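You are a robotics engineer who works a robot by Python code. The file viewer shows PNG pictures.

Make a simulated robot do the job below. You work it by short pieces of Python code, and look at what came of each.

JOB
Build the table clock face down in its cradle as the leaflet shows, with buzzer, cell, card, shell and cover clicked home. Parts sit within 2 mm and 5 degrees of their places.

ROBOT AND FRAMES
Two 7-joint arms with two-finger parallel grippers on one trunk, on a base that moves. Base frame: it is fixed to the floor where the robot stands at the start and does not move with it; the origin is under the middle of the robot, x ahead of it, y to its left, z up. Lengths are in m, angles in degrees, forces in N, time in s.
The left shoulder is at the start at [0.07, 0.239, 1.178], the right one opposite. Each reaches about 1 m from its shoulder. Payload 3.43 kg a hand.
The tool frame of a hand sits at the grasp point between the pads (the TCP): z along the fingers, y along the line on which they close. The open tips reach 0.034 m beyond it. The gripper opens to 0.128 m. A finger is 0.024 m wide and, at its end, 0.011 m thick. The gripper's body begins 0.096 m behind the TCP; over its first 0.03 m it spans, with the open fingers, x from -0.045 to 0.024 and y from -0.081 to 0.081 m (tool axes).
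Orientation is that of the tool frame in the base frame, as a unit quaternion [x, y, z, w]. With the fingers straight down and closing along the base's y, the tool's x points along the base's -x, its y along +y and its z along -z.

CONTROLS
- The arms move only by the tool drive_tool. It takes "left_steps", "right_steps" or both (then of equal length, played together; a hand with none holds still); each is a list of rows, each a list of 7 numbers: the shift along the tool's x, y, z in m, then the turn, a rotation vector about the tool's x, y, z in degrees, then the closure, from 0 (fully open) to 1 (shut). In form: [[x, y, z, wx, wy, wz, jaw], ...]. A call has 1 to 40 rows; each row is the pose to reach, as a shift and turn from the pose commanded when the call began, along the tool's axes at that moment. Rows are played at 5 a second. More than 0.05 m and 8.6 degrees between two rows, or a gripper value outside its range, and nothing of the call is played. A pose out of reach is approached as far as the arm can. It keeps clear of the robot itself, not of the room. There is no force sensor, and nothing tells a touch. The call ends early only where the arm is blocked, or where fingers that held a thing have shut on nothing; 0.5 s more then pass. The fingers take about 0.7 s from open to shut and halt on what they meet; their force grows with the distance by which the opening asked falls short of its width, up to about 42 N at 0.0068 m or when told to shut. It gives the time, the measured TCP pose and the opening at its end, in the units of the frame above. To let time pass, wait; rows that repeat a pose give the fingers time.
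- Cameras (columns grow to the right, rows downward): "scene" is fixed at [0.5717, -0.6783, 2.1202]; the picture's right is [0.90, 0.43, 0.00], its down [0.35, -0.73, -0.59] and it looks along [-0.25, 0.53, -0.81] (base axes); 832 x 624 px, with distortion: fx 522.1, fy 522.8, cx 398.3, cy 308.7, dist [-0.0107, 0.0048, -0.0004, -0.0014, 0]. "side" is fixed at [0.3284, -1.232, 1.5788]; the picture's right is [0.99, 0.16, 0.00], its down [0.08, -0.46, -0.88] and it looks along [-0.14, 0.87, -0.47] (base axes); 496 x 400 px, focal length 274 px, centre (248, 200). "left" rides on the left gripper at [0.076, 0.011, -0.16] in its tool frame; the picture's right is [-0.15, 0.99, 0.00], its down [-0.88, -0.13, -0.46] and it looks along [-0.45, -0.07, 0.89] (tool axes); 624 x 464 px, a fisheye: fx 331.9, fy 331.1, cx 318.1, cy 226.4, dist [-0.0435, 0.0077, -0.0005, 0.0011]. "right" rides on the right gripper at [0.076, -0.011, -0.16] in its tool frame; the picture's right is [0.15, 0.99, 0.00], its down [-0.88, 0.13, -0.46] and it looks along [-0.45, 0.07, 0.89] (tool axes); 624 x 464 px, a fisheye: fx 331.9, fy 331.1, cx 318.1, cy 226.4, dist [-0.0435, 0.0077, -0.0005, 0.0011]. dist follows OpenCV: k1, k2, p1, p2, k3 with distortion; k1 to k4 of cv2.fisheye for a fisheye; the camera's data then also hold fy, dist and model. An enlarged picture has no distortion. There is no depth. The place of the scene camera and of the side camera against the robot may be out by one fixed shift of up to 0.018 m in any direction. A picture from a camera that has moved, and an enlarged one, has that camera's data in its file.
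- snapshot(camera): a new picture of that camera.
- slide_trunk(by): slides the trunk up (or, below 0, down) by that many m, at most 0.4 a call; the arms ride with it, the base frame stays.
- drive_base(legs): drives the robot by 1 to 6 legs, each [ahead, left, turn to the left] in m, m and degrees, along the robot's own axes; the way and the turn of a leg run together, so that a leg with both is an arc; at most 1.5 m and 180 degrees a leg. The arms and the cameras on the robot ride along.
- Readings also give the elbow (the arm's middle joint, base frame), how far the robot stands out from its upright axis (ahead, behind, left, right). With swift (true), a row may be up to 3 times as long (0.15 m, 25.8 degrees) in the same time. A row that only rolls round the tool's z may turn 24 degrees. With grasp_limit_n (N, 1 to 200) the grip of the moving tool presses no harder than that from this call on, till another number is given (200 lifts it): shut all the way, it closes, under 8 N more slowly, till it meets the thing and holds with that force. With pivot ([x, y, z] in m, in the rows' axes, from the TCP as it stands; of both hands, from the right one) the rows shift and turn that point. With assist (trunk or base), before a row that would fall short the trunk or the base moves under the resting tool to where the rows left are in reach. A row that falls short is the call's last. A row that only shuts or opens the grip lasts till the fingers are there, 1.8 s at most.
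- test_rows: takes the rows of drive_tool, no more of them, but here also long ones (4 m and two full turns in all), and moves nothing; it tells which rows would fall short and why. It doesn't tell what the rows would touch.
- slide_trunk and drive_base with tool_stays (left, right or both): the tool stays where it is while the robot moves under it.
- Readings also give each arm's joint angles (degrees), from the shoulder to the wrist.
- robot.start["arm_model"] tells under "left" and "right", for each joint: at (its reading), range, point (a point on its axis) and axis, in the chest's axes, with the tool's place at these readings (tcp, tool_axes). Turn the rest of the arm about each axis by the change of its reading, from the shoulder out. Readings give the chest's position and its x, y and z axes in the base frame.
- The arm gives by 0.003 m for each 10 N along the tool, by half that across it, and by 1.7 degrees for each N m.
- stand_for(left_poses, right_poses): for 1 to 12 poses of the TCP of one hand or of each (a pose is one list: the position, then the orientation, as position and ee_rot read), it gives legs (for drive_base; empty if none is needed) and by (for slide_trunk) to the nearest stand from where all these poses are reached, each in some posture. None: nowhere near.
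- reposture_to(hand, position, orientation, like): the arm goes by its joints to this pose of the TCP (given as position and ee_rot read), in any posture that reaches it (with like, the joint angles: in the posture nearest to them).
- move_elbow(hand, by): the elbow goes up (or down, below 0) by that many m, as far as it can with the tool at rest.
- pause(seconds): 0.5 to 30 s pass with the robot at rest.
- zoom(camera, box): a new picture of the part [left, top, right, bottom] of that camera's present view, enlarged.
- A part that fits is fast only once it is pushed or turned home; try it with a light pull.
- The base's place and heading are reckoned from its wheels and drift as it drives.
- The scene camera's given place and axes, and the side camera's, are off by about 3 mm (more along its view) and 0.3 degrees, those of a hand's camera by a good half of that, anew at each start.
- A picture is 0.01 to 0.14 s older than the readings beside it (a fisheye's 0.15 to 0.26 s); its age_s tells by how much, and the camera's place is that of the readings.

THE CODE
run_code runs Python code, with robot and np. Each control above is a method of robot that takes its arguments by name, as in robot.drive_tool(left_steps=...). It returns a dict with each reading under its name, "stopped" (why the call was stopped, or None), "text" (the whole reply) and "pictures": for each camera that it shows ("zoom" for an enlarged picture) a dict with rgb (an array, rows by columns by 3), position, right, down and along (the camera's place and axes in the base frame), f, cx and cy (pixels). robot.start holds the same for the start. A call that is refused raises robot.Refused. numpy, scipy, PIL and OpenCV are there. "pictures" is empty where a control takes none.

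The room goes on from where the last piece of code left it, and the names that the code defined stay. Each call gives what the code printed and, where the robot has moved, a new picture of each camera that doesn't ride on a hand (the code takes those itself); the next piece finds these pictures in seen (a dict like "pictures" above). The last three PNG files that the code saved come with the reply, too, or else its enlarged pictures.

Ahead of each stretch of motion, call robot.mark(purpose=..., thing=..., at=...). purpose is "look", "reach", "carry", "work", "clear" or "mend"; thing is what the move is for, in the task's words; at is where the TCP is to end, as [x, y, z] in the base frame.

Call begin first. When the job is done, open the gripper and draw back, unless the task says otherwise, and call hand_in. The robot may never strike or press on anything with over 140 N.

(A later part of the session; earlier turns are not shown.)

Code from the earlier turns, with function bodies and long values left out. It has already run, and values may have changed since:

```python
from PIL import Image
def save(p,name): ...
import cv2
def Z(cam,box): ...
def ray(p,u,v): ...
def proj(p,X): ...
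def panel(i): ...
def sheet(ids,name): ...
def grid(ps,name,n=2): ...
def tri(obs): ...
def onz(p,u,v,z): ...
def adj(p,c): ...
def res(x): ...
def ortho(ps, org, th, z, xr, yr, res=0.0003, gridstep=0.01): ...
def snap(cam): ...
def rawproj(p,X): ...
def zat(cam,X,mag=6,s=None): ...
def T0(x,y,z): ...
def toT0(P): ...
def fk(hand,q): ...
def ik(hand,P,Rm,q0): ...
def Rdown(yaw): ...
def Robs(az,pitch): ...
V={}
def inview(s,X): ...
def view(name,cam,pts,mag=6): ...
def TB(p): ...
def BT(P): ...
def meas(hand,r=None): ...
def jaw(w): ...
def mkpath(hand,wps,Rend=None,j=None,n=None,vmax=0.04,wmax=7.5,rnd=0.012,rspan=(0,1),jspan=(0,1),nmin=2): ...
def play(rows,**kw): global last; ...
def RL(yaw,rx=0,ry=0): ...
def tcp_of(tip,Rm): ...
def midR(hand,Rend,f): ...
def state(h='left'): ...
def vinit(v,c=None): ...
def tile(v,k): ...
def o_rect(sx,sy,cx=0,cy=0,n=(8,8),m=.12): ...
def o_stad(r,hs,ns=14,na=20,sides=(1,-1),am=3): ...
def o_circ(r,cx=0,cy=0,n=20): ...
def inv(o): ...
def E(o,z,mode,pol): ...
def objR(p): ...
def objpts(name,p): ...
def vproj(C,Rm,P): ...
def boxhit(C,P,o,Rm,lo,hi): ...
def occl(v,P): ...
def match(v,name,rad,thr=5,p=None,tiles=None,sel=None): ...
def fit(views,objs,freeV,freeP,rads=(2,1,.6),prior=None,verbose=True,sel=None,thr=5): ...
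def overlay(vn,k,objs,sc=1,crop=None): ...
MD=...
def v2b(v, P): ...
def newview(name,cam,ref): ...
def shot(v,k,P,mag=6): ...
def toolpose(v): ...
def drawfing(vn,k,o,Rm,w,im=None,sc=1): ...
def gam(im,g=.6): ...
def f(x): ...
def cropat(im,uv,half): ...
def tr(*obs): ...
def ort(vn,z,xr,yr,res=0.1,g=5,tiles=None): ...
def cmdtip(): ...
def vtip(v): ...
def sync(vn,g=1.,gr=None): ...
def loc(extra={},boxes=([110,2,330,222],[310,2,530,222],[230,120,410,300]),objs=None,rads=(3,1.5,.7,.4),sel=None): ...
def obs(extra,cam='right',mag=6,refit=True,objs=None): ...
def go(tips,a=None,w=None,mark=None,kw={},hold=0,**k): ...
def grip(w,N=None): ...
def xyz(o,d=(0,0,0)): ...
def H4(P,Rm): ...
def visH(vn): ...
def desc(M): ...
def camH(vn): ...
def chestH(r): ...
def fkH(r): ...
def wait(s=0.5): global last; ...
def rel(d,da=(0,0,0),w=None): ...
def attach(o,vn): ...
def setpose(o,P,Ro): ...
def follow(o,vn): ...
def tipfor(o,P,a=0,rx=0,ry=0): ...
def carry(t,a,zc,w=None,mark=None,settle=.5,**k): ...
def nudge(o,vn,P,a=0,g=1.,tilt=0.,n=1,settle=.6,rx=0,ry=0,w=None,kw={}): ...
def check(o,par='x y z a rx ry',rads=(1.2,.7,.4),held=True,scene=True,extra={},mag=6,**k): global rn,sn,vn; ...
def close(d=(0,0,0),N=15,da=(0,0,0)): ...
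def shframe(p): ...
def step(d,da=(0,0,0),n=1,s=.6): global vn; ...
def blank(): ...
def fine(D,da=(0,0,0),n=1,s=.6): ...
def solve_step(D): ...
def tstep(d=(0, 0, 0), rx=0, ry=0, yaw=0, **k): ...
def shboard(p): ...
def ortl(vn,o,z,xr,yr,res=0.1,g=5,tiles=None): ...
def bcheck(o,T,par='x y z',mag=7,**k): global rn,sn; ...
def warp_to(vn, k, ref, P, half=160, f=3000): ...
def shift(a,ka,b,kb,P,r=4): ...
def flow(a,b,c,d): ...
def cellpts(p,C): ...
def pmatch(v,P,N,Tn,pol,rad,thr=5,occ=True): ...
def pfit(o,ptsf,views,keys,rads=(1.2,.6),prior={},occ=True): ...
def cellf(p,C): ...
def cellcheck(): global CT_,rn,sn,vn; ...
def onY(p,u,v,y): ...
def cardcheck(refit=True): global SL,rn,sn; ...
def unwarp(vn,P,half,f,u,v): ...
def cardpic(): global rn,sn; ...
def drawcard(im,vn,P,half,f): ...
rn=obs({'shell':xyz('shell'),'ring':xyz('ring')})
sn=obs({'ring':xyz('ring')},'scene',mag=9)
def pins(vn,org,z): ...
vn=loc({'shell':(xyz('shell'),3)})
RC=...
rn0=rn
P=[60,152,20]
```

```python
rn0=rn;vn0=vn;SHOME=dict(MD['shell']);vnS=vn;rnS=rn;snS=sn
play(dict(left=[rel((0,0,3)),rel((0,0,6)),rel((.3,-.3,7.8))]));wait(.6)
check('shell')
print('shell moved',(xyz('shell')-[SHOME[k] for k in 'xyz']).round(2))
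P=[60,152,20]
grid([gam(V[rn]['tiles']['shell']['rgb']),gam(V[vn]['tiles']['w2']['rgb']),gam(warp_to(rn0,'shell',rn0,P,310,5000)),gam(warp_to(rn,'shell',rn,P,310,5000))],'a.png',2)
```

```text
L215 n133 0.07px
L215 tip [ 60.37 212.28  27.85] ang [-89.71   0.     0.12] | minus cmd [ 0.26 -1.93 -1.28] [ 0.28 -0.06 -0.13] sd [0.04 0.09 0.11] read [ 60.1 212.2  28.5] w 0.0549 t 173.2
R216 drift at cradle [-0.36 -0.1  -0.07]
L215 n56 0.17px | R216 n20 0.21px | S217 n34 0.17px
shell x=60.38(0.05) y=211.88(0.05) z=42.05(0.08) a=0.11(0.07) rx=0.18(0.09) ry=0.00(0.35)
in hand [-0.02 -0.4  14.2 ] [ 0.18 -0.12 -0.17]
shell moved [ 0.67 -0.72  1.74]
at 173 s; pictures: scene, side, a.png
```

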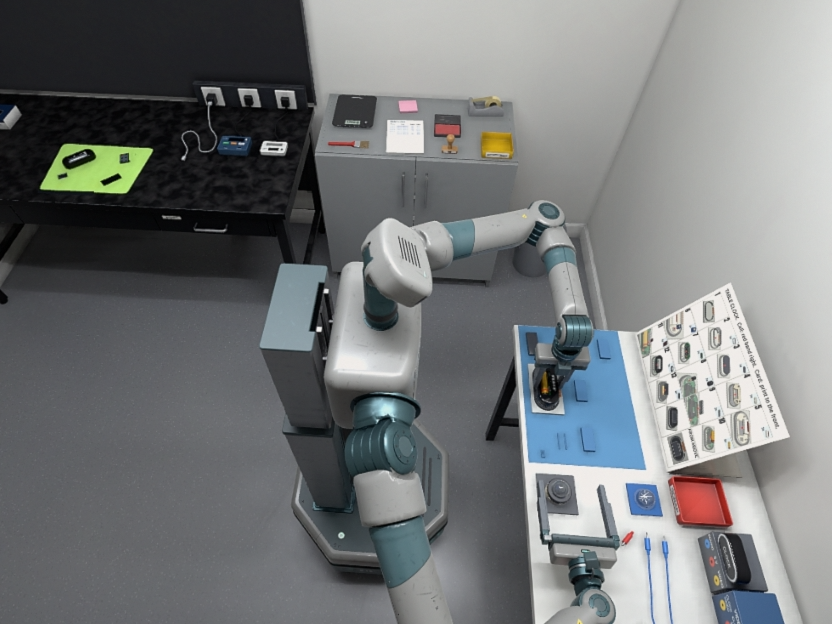

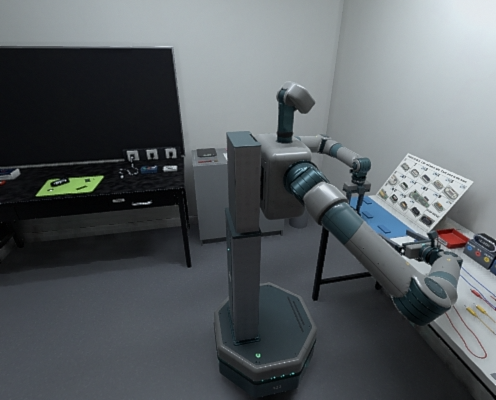

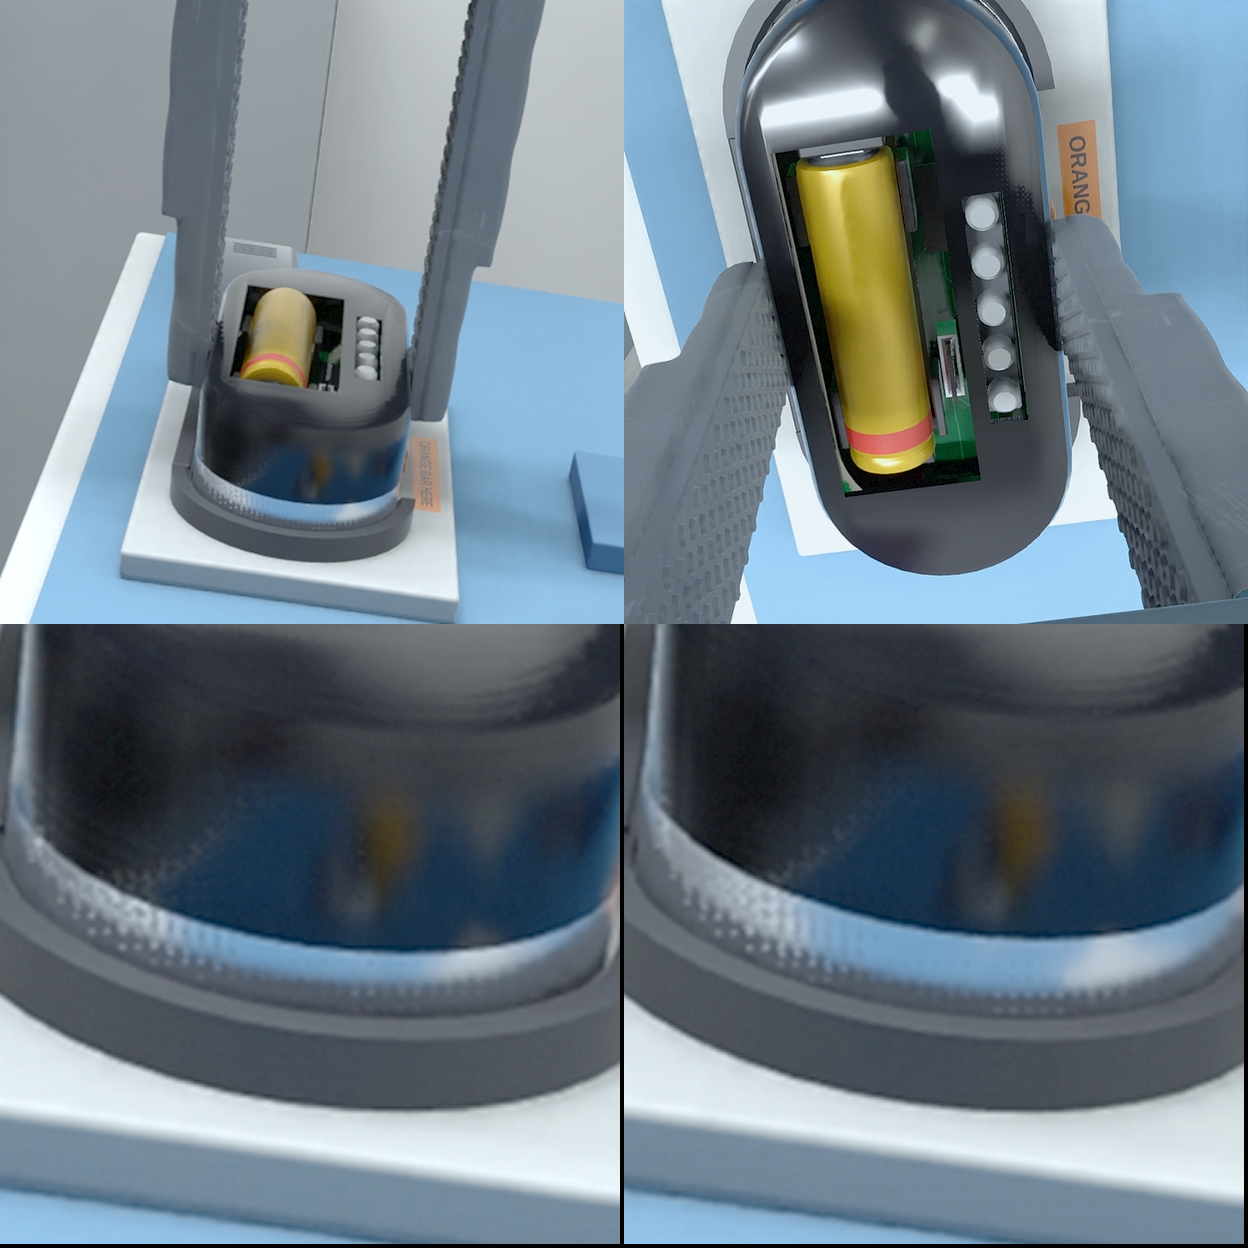

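```python
step((0,0,-2.7),n=2)
check('shell')
cands=[(v,k) for v in V for k in V[v]['tiles']]
Pc=np.array([[36,355,5.]])
res=[]
for v,k in cands:
    try:
        T=V[v]['tiles'][k];x,zz=vproj(V[v]['C'],V[v]['R'],np.array([[20,316,0],[52,316,0],[20,395,0],[52,395,0.]]))
        u=x[:,0]*T['f']+T['cx'];w=x[:,1]*T['f']+T['cy'];H,W=T['rgb'].shape[:2]
        if (zz>0).all() and (u>0).all() and (u<W).all() and (w>0).all() and (w<H).all(): res.append((v,k,round(T['f']/zz.mean(),2),V[v]['C'].round(0)))
    except Exception as e: pass
for r in res: print(r)
```

```text
.float64(3.34), array([136., 203., 213.]))
('L61', 'w4', np.float64(3.35), array([138., 204., 212.]))
('L62', 'w4', np.float64(3.34), array([138., 203., 212.]))
('L63', 'w4', np.float64(3.39), array([138., 203., 209.]))
('S64', 'display', np.float64(2.01), array([-312., -479., 1319.]))
('R65', 'display', np.float64(2.85), array([  57., -257.,  207.]))
('R65', 'w', np.float64(1.33), array([  57., -257.,  207.]))
('R67', 'display', np.float64(2.86), array([  57., -257.,  207.]))
('R67', 'w', np.float64(1.33), array([  57., -257.,  207.]))
('S68', 'display', np.float64(2.02), array([-312., -479., 1319.]))
('R70', 'w', np.float64(1.33), array([  57., -257.,  207.]))
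('L71', 'w4', np.float64(3.26), array([134., 158., 217.]))
('R75', 'sensor', np.float64(2.92), array([  57., -257.,  207.]))
('R75', 'w', np.float64(1.33), array([  57., -257.,  207.]))
('R78', 'w', np.float64(1.33), array([  57., -257.,  207.]))
('R80', 'board', np.float64(2.81), array([  57., -257.,  207.]))
('R80', 'w', np.float64(1.33), array([  57., -257.,  207.]))
('S81', 'board', np.float64(2.02), array([-312., -479., 1319.]))
('R83', 'board', np.float64(2.85), array([  57., -257.,  207.]))
('R83', 'w', np.float64(1.33), array([  57., -257.,  207.]))
('S84', 'board', np.float64(2.02), array([-312., -479., 1319.]))
('R87', 'board', np.float64(2.85), array([  57., -257.,  207.]))
('R87', 'w', np.float64(1.33), array([  57., -257.,  207.]))
('S88', 'board', np.float64(2.01), array([-312., -479., 1319.]))
('R90', 'w', np.float64(1.33), array([  57., -257.,  207.]))
('L91', 'w0', np.float64(3.1), array([ 62., 339., 227.]))
('R92', 'buzzer', np.float64(3.18), array([  57., -257.,  207.]))
('R92', 'w', np.float64(1.33), array([  57., -257.,  207.]))
('S93', 'buzzer', np.float64(2.35), array([-312., -479., 1319.]))
('L94', 'w0', np.float64(3.12), array([ 64., 338., 226.]))
('L95', 'w0', np.float64(3.11), array([ 63., 340., 226.]))
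('L96', 'w0', np.float64(3.15), array([ 63., 338., 224.]))
('R97', 'buzzer', np.float64(3.32), array([  57., -257.,  207.]))
('R97', 'w', np.float64(1.33), array([  57., -257.,  207.]))
('L99', 'w0', np.float64(3.15), array([ 63., 340., 223.]))
('R100', 'buzzer', np.float64(3.32), array([  57., -257.,  207.]))
('R100', 'w', np.float64(1.33), array([  57., -257.,  207.]))
('L102', 'w0', np.float64(3.18), array([ 63., 340., 221.]))
('R103', 'buzzer', np.float64(3.32), array([  57., -257.,  207.]))
('R103', 'w', np.float64(1.33), array([  57., -257.,  207.]))
('L105', 'w0', np.float64(3.19), array([ 63., 340., 221.]))
('L106', 'w0', np.float64(3.12), array([ 63., 340., 225.]))
('R107', 'buzzer', np.float64(3.32), array([  57., -257.,  207.]))
('R107', 'w', np.float64(1.33), array([  57., -257.,  207.]))
('L109', 'w0', np.float64(3.18), array([ 63., 339., 222.]))
('R110', 'buzzer', np.float64(3.32), array([  57., -257.,  207.]))
('R110', 'w', np.float64(1.33), array([  57., -257.,  207.]))
('R113', 'board', np.float64(3.35), array([  57., -257.,  207.]))
('R113', 'w', np.float64(1.33), array([  57., -257.,  207.]))
('R116', 'w', np.float64(1.33), array([  57., -257.,  206.]))
('R118', 'buttons', np.float64(3.29), array([  57., -257.,  207.]))
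('R118', 'w', np.float64(1.33), array([  57., -257.,  207.]))
('R122', 'buttons', np.float64(3.32), array([  57., -257.,  207.]))
('R122', 'w', np.float64(1.33), array([  57., -257.,  207.]))
('R125', 'board', np.float64(3.35), array([  57., -257.,  207.]))
('R125', 'w', np.float64(1.33), array([  57., -257.,  207.]))
('L128', 'w1', np.float64(2.57), array([-26., 224., 243.]))
('L128', 'w3', np.float64(2.01), array([-26., 224., 243.]))
('R129', 'cell', np.float64(3.31), array([  57., -257.,  206.]))
('R129', 'w', np.float64(1.33), array([  57., -257.,  206.]))
('L131', 'w1', np.float64(2.62), array([-27., 224., 237.]))
('L131', 'w3', np.float64(2.05), array([-27., 224., 237.]))
('R132', 'cell', np.float64(3.3), array([  57., -257.,  207.]))
('R132', 'w', np.float64(1.33), array([  57., -257.,  207.]))
('L134', 'w1', np.float64(2.7), array([-28., 224., 230.]))
('L134', 'w3', np.float64(2.11), array([-28., 224., 230.]))
('R135', 'cell', np.float64(3.31), array([  56., -257.,  206.]))
('R135', 'w', np.float64(1.33), array([  56., -257.,  206.]))
('L137', 'w1', np.float64(2.67), array([-27., 224., 232.]))
('L137', 'w3', np.float64(2.09), array([-27., 224., 232.]))
('R138', 'cell', np.float64(3.31), array([  56., -257.,  207.]))
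('R138', 'w', np.float64(1.33), array([  56., -257.,  207.]))
('R141', 'board', np.float64(3.35), array([  57., -257.,  207.]))
('R141', 'w', np.float64(1.33), array([  57., -257.,  207.]))
('R144', 'w', np.float64(1.33), array([  57., -257.,  206.]))
('R147', 'w', np.float64(1.33), array([  57., -257.,  206.]))
('R150', 'w', np.float64(1.33), array([  57., -257.,  206.]))
('R154', 'card', np.float64(3.86), array([  57., -257.,  207.]))
('R154', 'w', np.float64(1.33), array([  57., -257.,  207.]))
('R157', 'card', np.float64(3.86), array([  57., -257.,  207.]))
('R157', 'w', np.float64(1.33), array([  57., -257.,  207.]))
('R160', 'card', np.float64(3.86), array([  57., -257.,  207.]))
('R160', 'w', np.float64(1.33), array([  57., -257.,  207.]))
('R163', 'card', np.float64(3.86), array([  57., -257.,  207.]))
('R163', 'w', np.float64(1.33), array([  57., -257.,  207.]))
('R166', 'card', np.float64(3.86), array([  57., -257.,  207.]))
('R166', 'w', np.float64(1.33), array([  57., -257.,  207.]))
('R169', 'card', np.float64(3.86), array([  57., -257.,  207.]))
('R169', 'w', np.float64(1.33), array([  57., -257.,  207.]))
('R172', 'card', np.float64(3.86), array([  57., -257.,  207.]))
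('R172', 'w', np.float64(1.33), array([  57., -257.,  207.]))
('R175', 'card', np.float64(3.86), array([  57., -257.,  207.]))
('R175', 'w', np.float64(1.33), array([  57., -257.,  207.]))
('R178', 'card', np.float64(3.86), array([  57., -257.,  207.]))
('R178', 'w', np.float64(1.33), array([  57., -257.,  207.]))
('R181', 'card', np.float64(3.86), array([  57., -257.,  207.]))
('R181', 'w', np.float64(1.33), array([  57., -257.,  207.]))
('R184', 'card', np.float64(3.86), array([  56., -257.,  207.]))
('R184', 'w', np.float64(1.33), array([  56., -257.,  207.]))
('R187', 'card', np.float64(3.86), array([  56., -257.,  207.]))
('R187', 'w', np.float64(1.33), array([  56., -257.,  207.]))
('R190', 'card', np.float64(3.86), array([  57., -257.,  207.]))
('R190', 'w', np.float64(1.33), array([  57., -257.,  207.]))
('R193', 'ring', np.float64(2.86), array([  57., -256.,  207.]))
('R193', 'w', np.float64(1.33), array([  57., -256.,  207.]))
('R193', 'cov', np.float64(3.86), array([  57., -256.,  207.]))
('R197', 'shell', np.float64(2.76), array([  57., -257.,  207.]))
('R197', 'w', np.float64(1.33), array([  57., -257.,  207.]))
('S198', 'shell', np.float64(2.01), array([-312., -479., 1319.]))
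('R201', 'shell', np.float64(2.76), array([  57., -257.,  207.]))
('R201', 'w', np.float64(1.33), array([  57., -257.,  207.]))
('S202', 'shell', np.float64(2.02), array([-312., -479., 1319.]))
('R205', 'shell', np.float64(2.77), array([  57., -257.,  207.]))
('R205', 'w', np.float64(1.33), array([  57., -257.,  207.]))
('S206', 'shell', np.float64(2.01), array([-312., -479., 1319.]))
('R209', 'shell', np.float64(2.78), array([  56., -257.,  207.]))
('R209', 'w', np.float64(1.33), array([  56., -257.,  207.]))
('S210', 'shell', np.float64(2.01), array([-312., -479., 1319.]))
('R213', 'shell', np.float64(2.78), array([  56., -257.,  207.]))
('R213', 'w', np.float64(1.33), array([  56., -257.,  207.]))
('S214', 'shell', np.float64(2.02), array([-312., -479., 1319.]))
('R216', 'shell', np.float64(2.77), array([  57., -257.,  207.]))
('R216', 'w', np.float64(1.33), array([  57., -257.,  207.]))
('S217', 'shell', np.float64(2.01), array([-312., -479., 1319.]))
('R220', 'shell', np.float64(2.78), array([  57., -257.,  207.]))
('R220', 'w', np.float64(1.33), array([  57., -257.,  207.]))
('S221', 'shell', np.float64(2.01), array([-312., -479., 1319.]))
at 175 s; pictures: scene, side, 1337_zoom.png, 1338_zoom.png, 1340_zoom.png
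```

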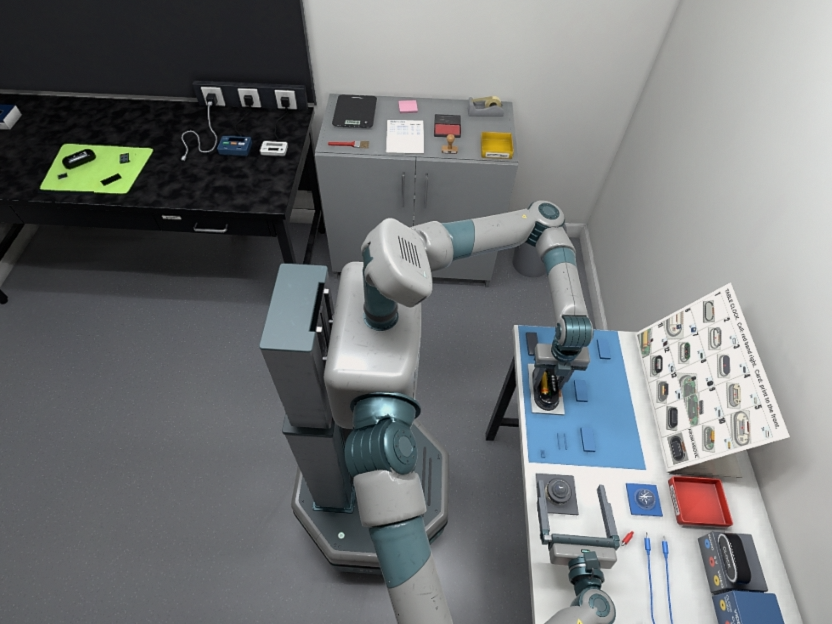

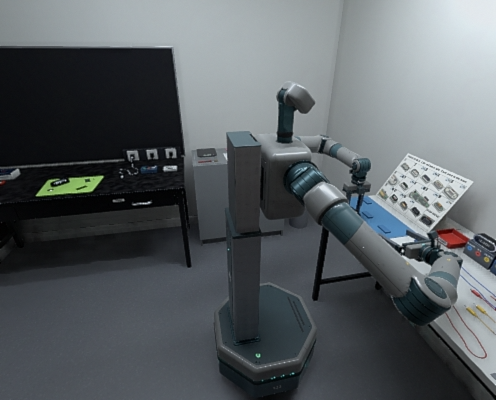

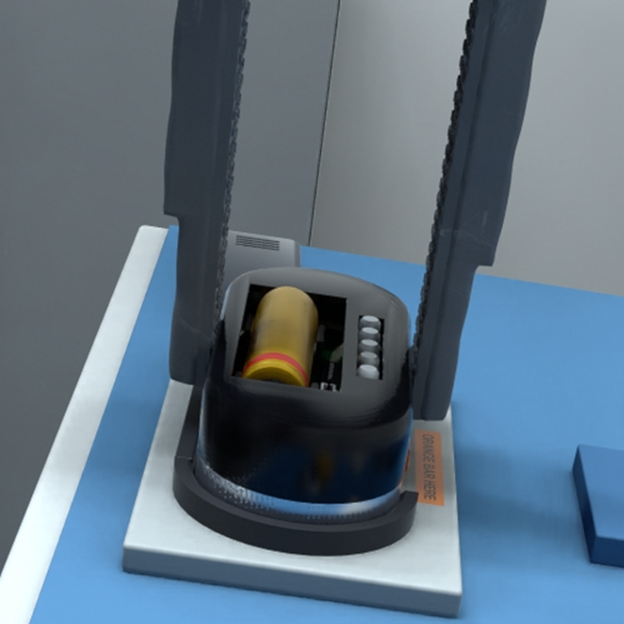

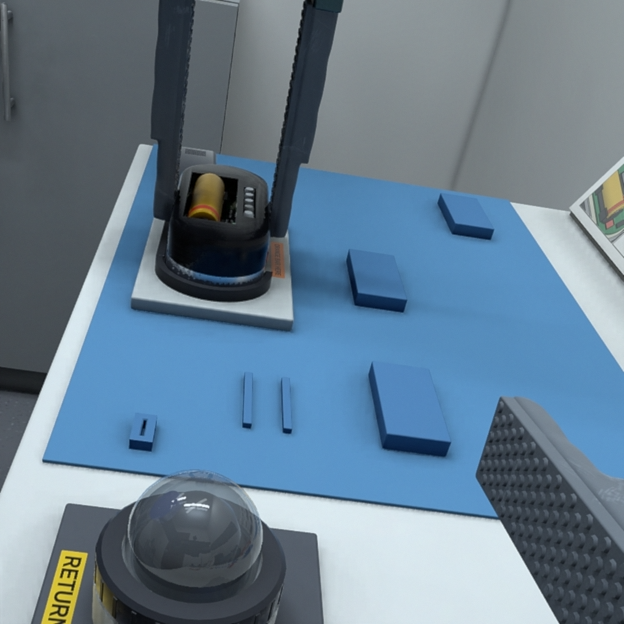

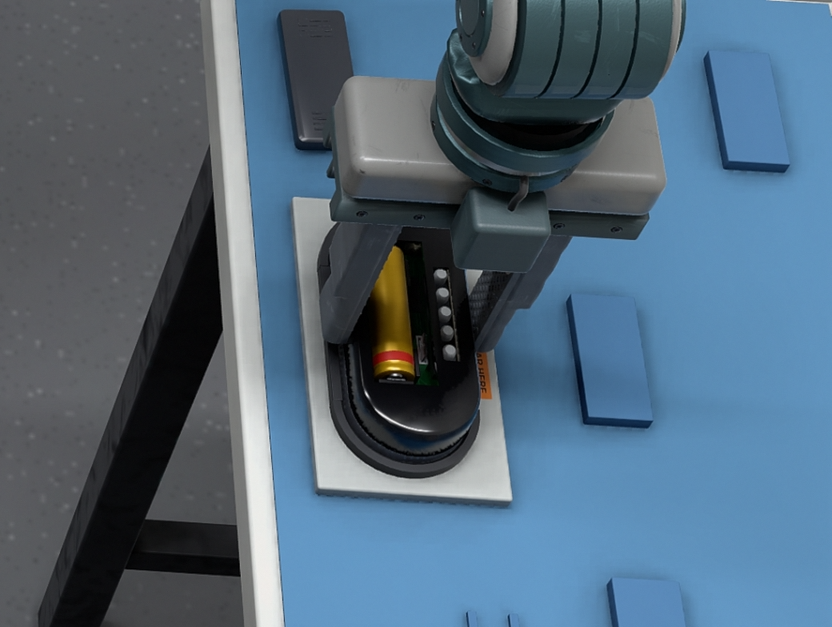

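```python
print({k:round(float(MD['shell'][k]),2) for k in 'x y z a rx ry'.split()},vtip(vn),cmdtip())
print([(r[0],r[1],float(r[2]),r[3].tolist()) for r in res if r[0][0] in 'LD' and int(r[0][1:])<62][:30])
shot(V[vn],'cov',[36,355,5],5)
def crop(v,k,P,half=310,mm=52):
    zz=vproj(V[v]['C'],V[v]['R'],np.array([P],float))[1][0];return warp_to(v,k,v,P,half,zz*half/mm)
P=[36,355,5]
dn=obs({'cov':P},'side',mag=8)
grid([gam(V[vn]['tiles']['cov']['rgb']),gam(crop('L61','w4',P)),gam(crop('L134','w1',P)),gam(crop('R193','cov',P,mm=30)),gam(crop('S221','shell',P)),gam(crop(dn,'cov',P))],'a.png',3)
```

```text
{'x': 60.38, 'y': 211.93, 'z': 40.4, 'a': 0.11, 'rx': 0.11, 'ry': 0.1} (array([ 60.3286, 212.2979,  26.1199]), array([-89.7128,  -0.0454,   0.0815])) (array([ 60.1066, 214.21  ,  26.4312]), array([-89.995 ,   0.0609,   0.2518]))
[('D0', 'lens', 1.03, [-740.0, -907.0, 772.0]), ('D0', 'board', 1.03, [-740.0, -907.0, 772.0]), ('D0', 'buzzer', 1.03, [-740.0, -907.0, 772.0]), ('D0', 'buttons', 1.03, [-740.0, -907.0, 772.0]), ('D0', 'shell', 1.03, [-740.0, -907.0, 772.0]), ('D0', 'cover', 1.03, [-740.0, -907.0, 772.0]), ('D0', 'cradle', 1.03, [-740.0, -907.0, 772.0]), ('L0', 'cover', 4.01, [-57.0, 449.0, 450.0]), ('L1', 'cover', 3.56, [49.0, 384.0, 449.0]), ('L54', 'w4', 3.31, [136.0, 204.0, 216.0]), ('L57', 'w4', 3.34, [135.0, 202.0, 215.0]), ('L58', 'w4', 3.34, [135.0, 204.0, 214.0]), ('L59', 'w4', 3.34, [135.0, 204.0, 214.0]), ('L60', 'w4', 3.34, [136.0, 203.0, 213.0]), ('L61', 'w4', 3.35, [138.0, 204.0, 212.0])]
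at 175 s; pictures: a.png
```

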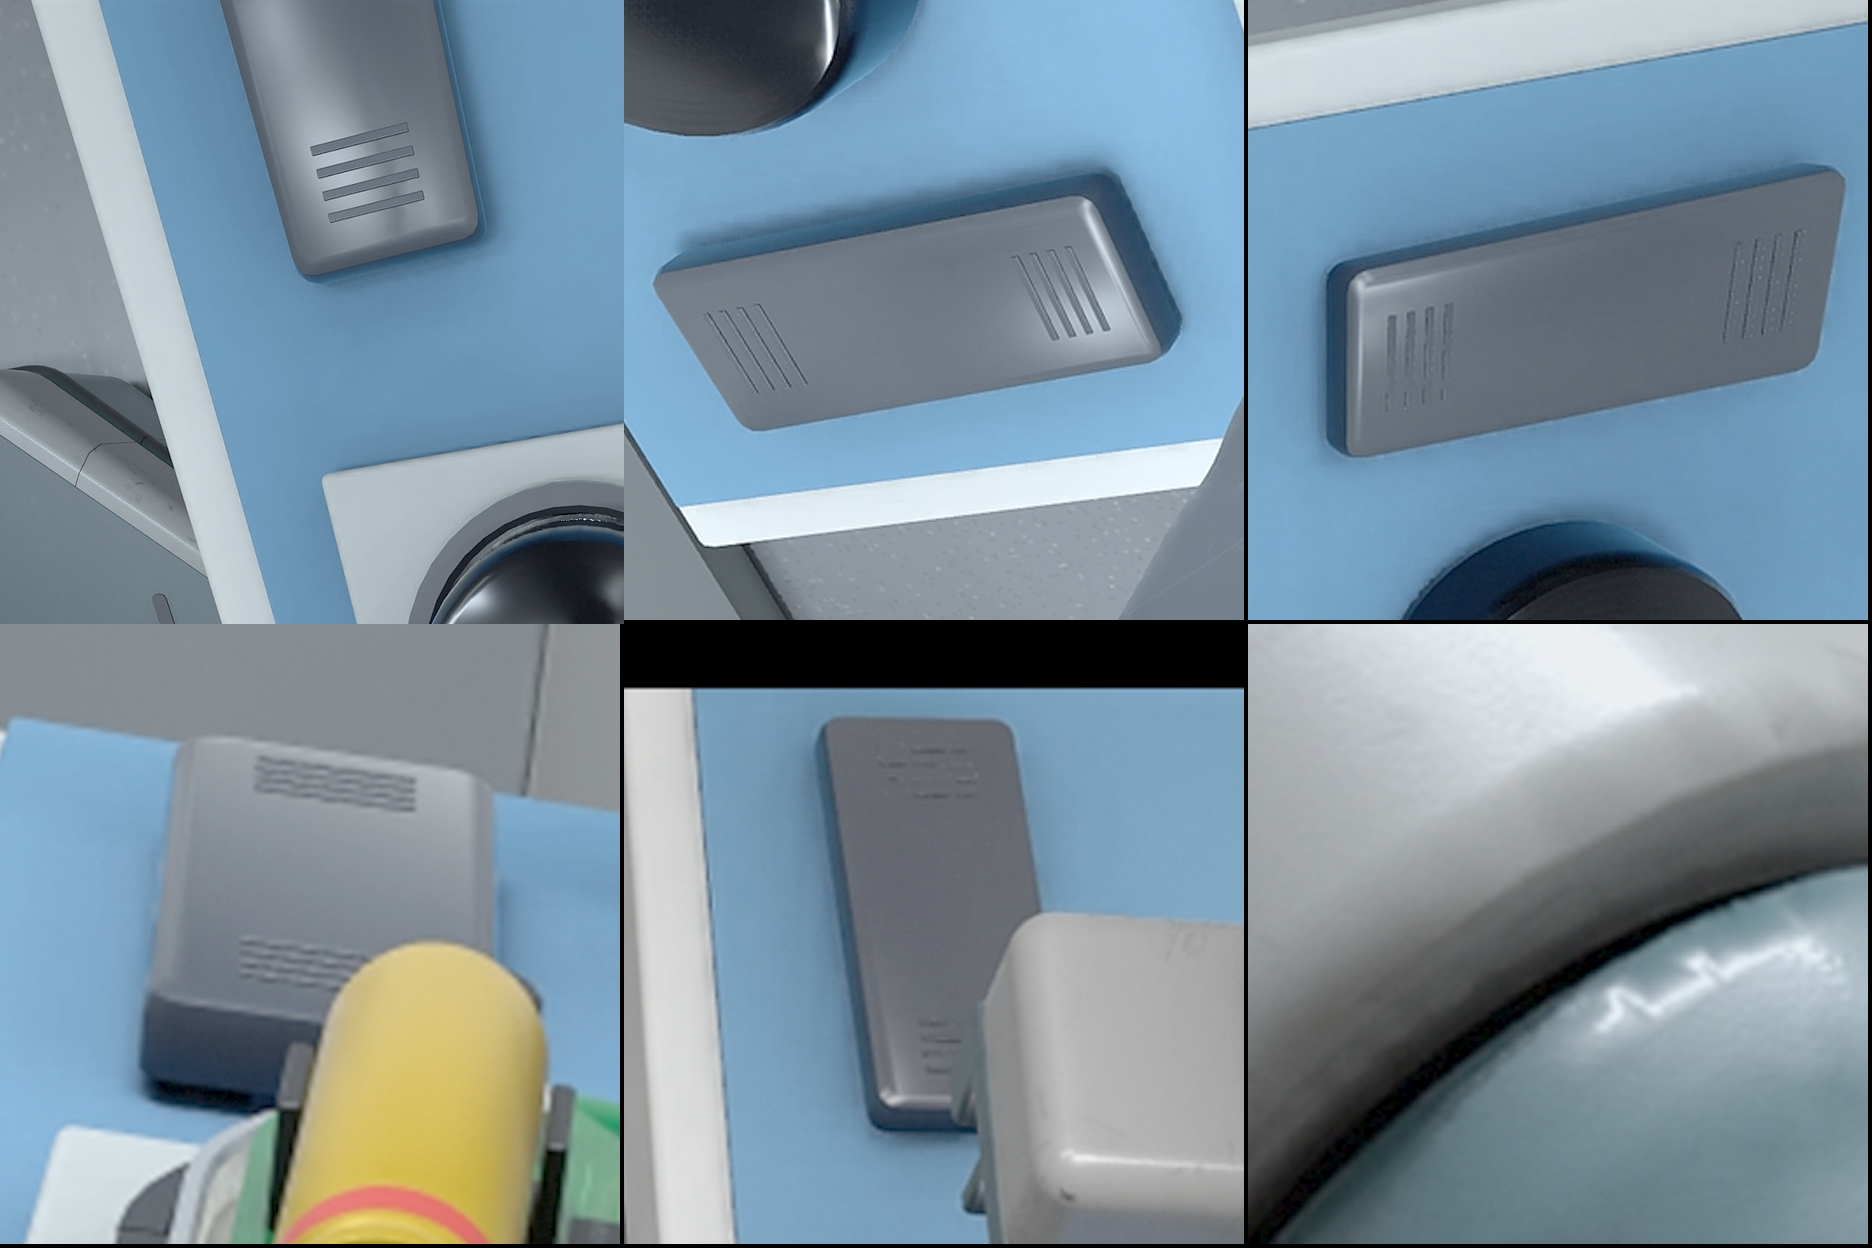

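```python
P=[38,320,4]
vs=[r for r in res if r[0][0]=='R' and r[1]!='w' and 0<int(r[0][1:])<126]
print([(r[0],r[1]) for r in vs])
acc=[]
for v,k,_,_ in vs:
    if abs(V[v]['C'][1]+257)<3 : acc.append(crop(v,k,P,310,22).astype(np.float32))
A=np.mean(acc[-14:],0)
A2=np.mean(acc[:6],0)
sh=lambda A:np.clip(A+1.2*(A-cv2.GaussianBlur(A,(0,0),5)),0,255).astype(np.uint8)
z=robot.zoom(camera='scene',box=[655,420,705,470])['pictures']['zoom']['rgb']
z2=Z('left',[440,200,540,300])['rgb']
grid([gam(sh(A),.5),gam(sh(A2),.5),gam(z),gam(z2)],'a.png',2)
Image.fromarray(gam(V[vn]['snap']['rgb'] if 'rgb' in V[vn]['snap'] else z2)).save('b.png')
```

```text
[('R1', 'shell'), ('R1', 'cover'), ('R2', 'cover'), ('R2', 'cradle'), ('R3', 'cover'), ('R3', 'cradle'), ('R16', 'a'), ('R19', 'ring'), ('R22', 'ring'), ('R25', 'ring'), ('R29', 'lens'), ('R32', 'lens'), ('R38', 'lens'), ('R41', 'ring'), ('R45', 'frame'), ('R48', 'frame'), ('R51', 'frame'), ('R55', 'display'), ('R65', 'display'), ('R67', 'display'), ('R75', 'sensor'), ('R80', 'board'), ('R83', 'board'), ('R87', 'board'), ('R92', 'buzzer'), ('R97', 'buzzer'), ('R100', 'buzzer'), ('R103', 'buzzer'), ('R107', 'buzzer'), ('R110', 'buzzer'), ('R113', 'board'), ('R118', 'buttons'), ('R122', 'buttons'), ('R125', 'board')]
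at 175 s; pictures: a.png, b.png
```

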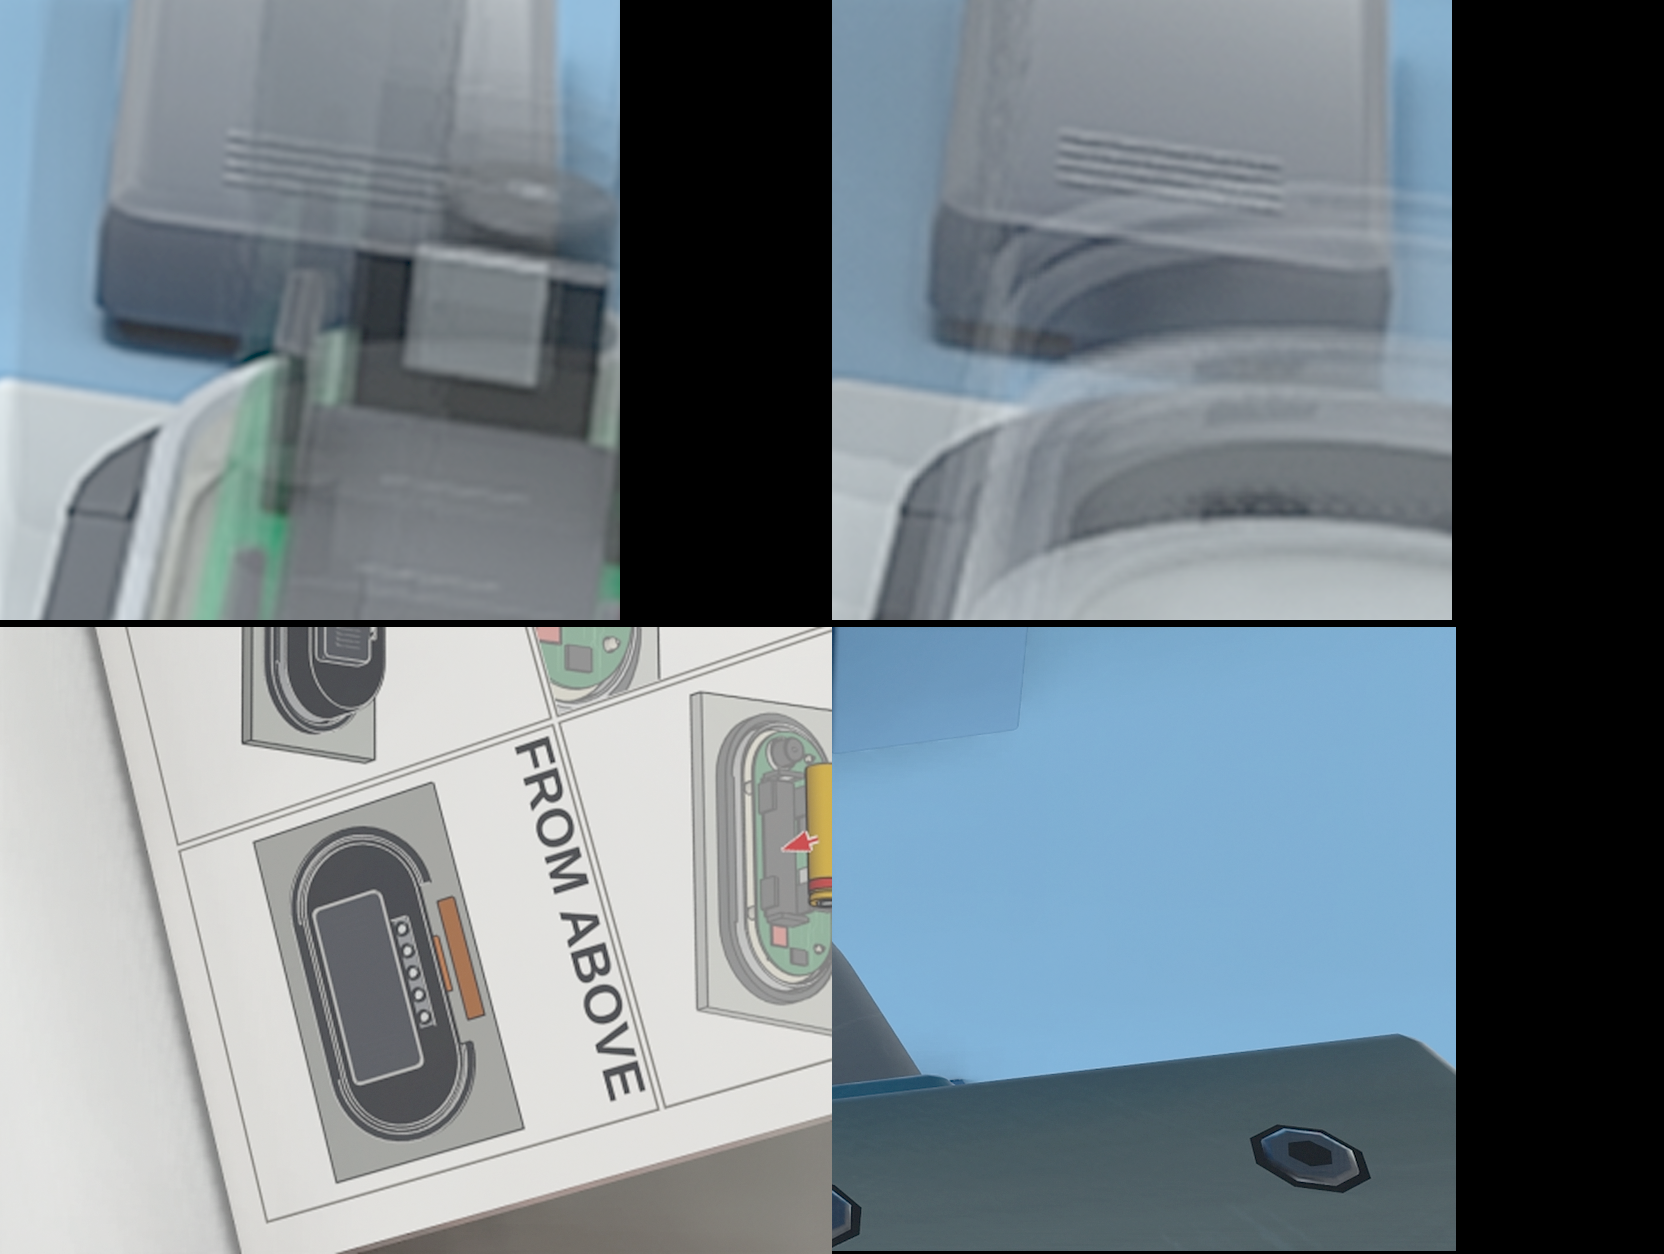

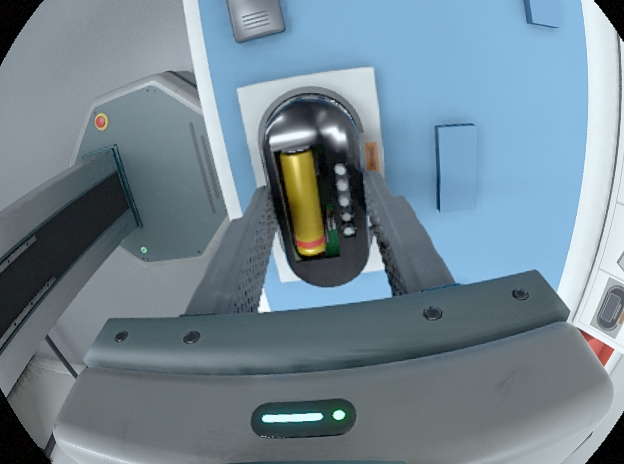

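```python
P=[38,320,4]
ims=[]
for v,k in [('R1','cover'),('R2','cover'),('R3','cover'),('R41','ring'),('R55','display'),('R75','sensor')]:
    ims.append(gam(sh(crop(v,k,P,310,22).astype(np.float32)),.5))
grid(ims,'a.png',3)
z=robot.zoom(camera='scene',box=[652,395,700,440])['pictures']['zoom']['rgb']
P=[36,355,5]
grid([np.rot90(z).copy()[100:732],gam(crop('L0','cover',P)),gam(crop('D0','cover',P)),gam(crop('L1','cover',P)),gam(crop('L91','w0',P)),gam(crop('S0','cover',P))],'b.png',3)
```

```text
at 175 s; pictures: a.png, b.png
```

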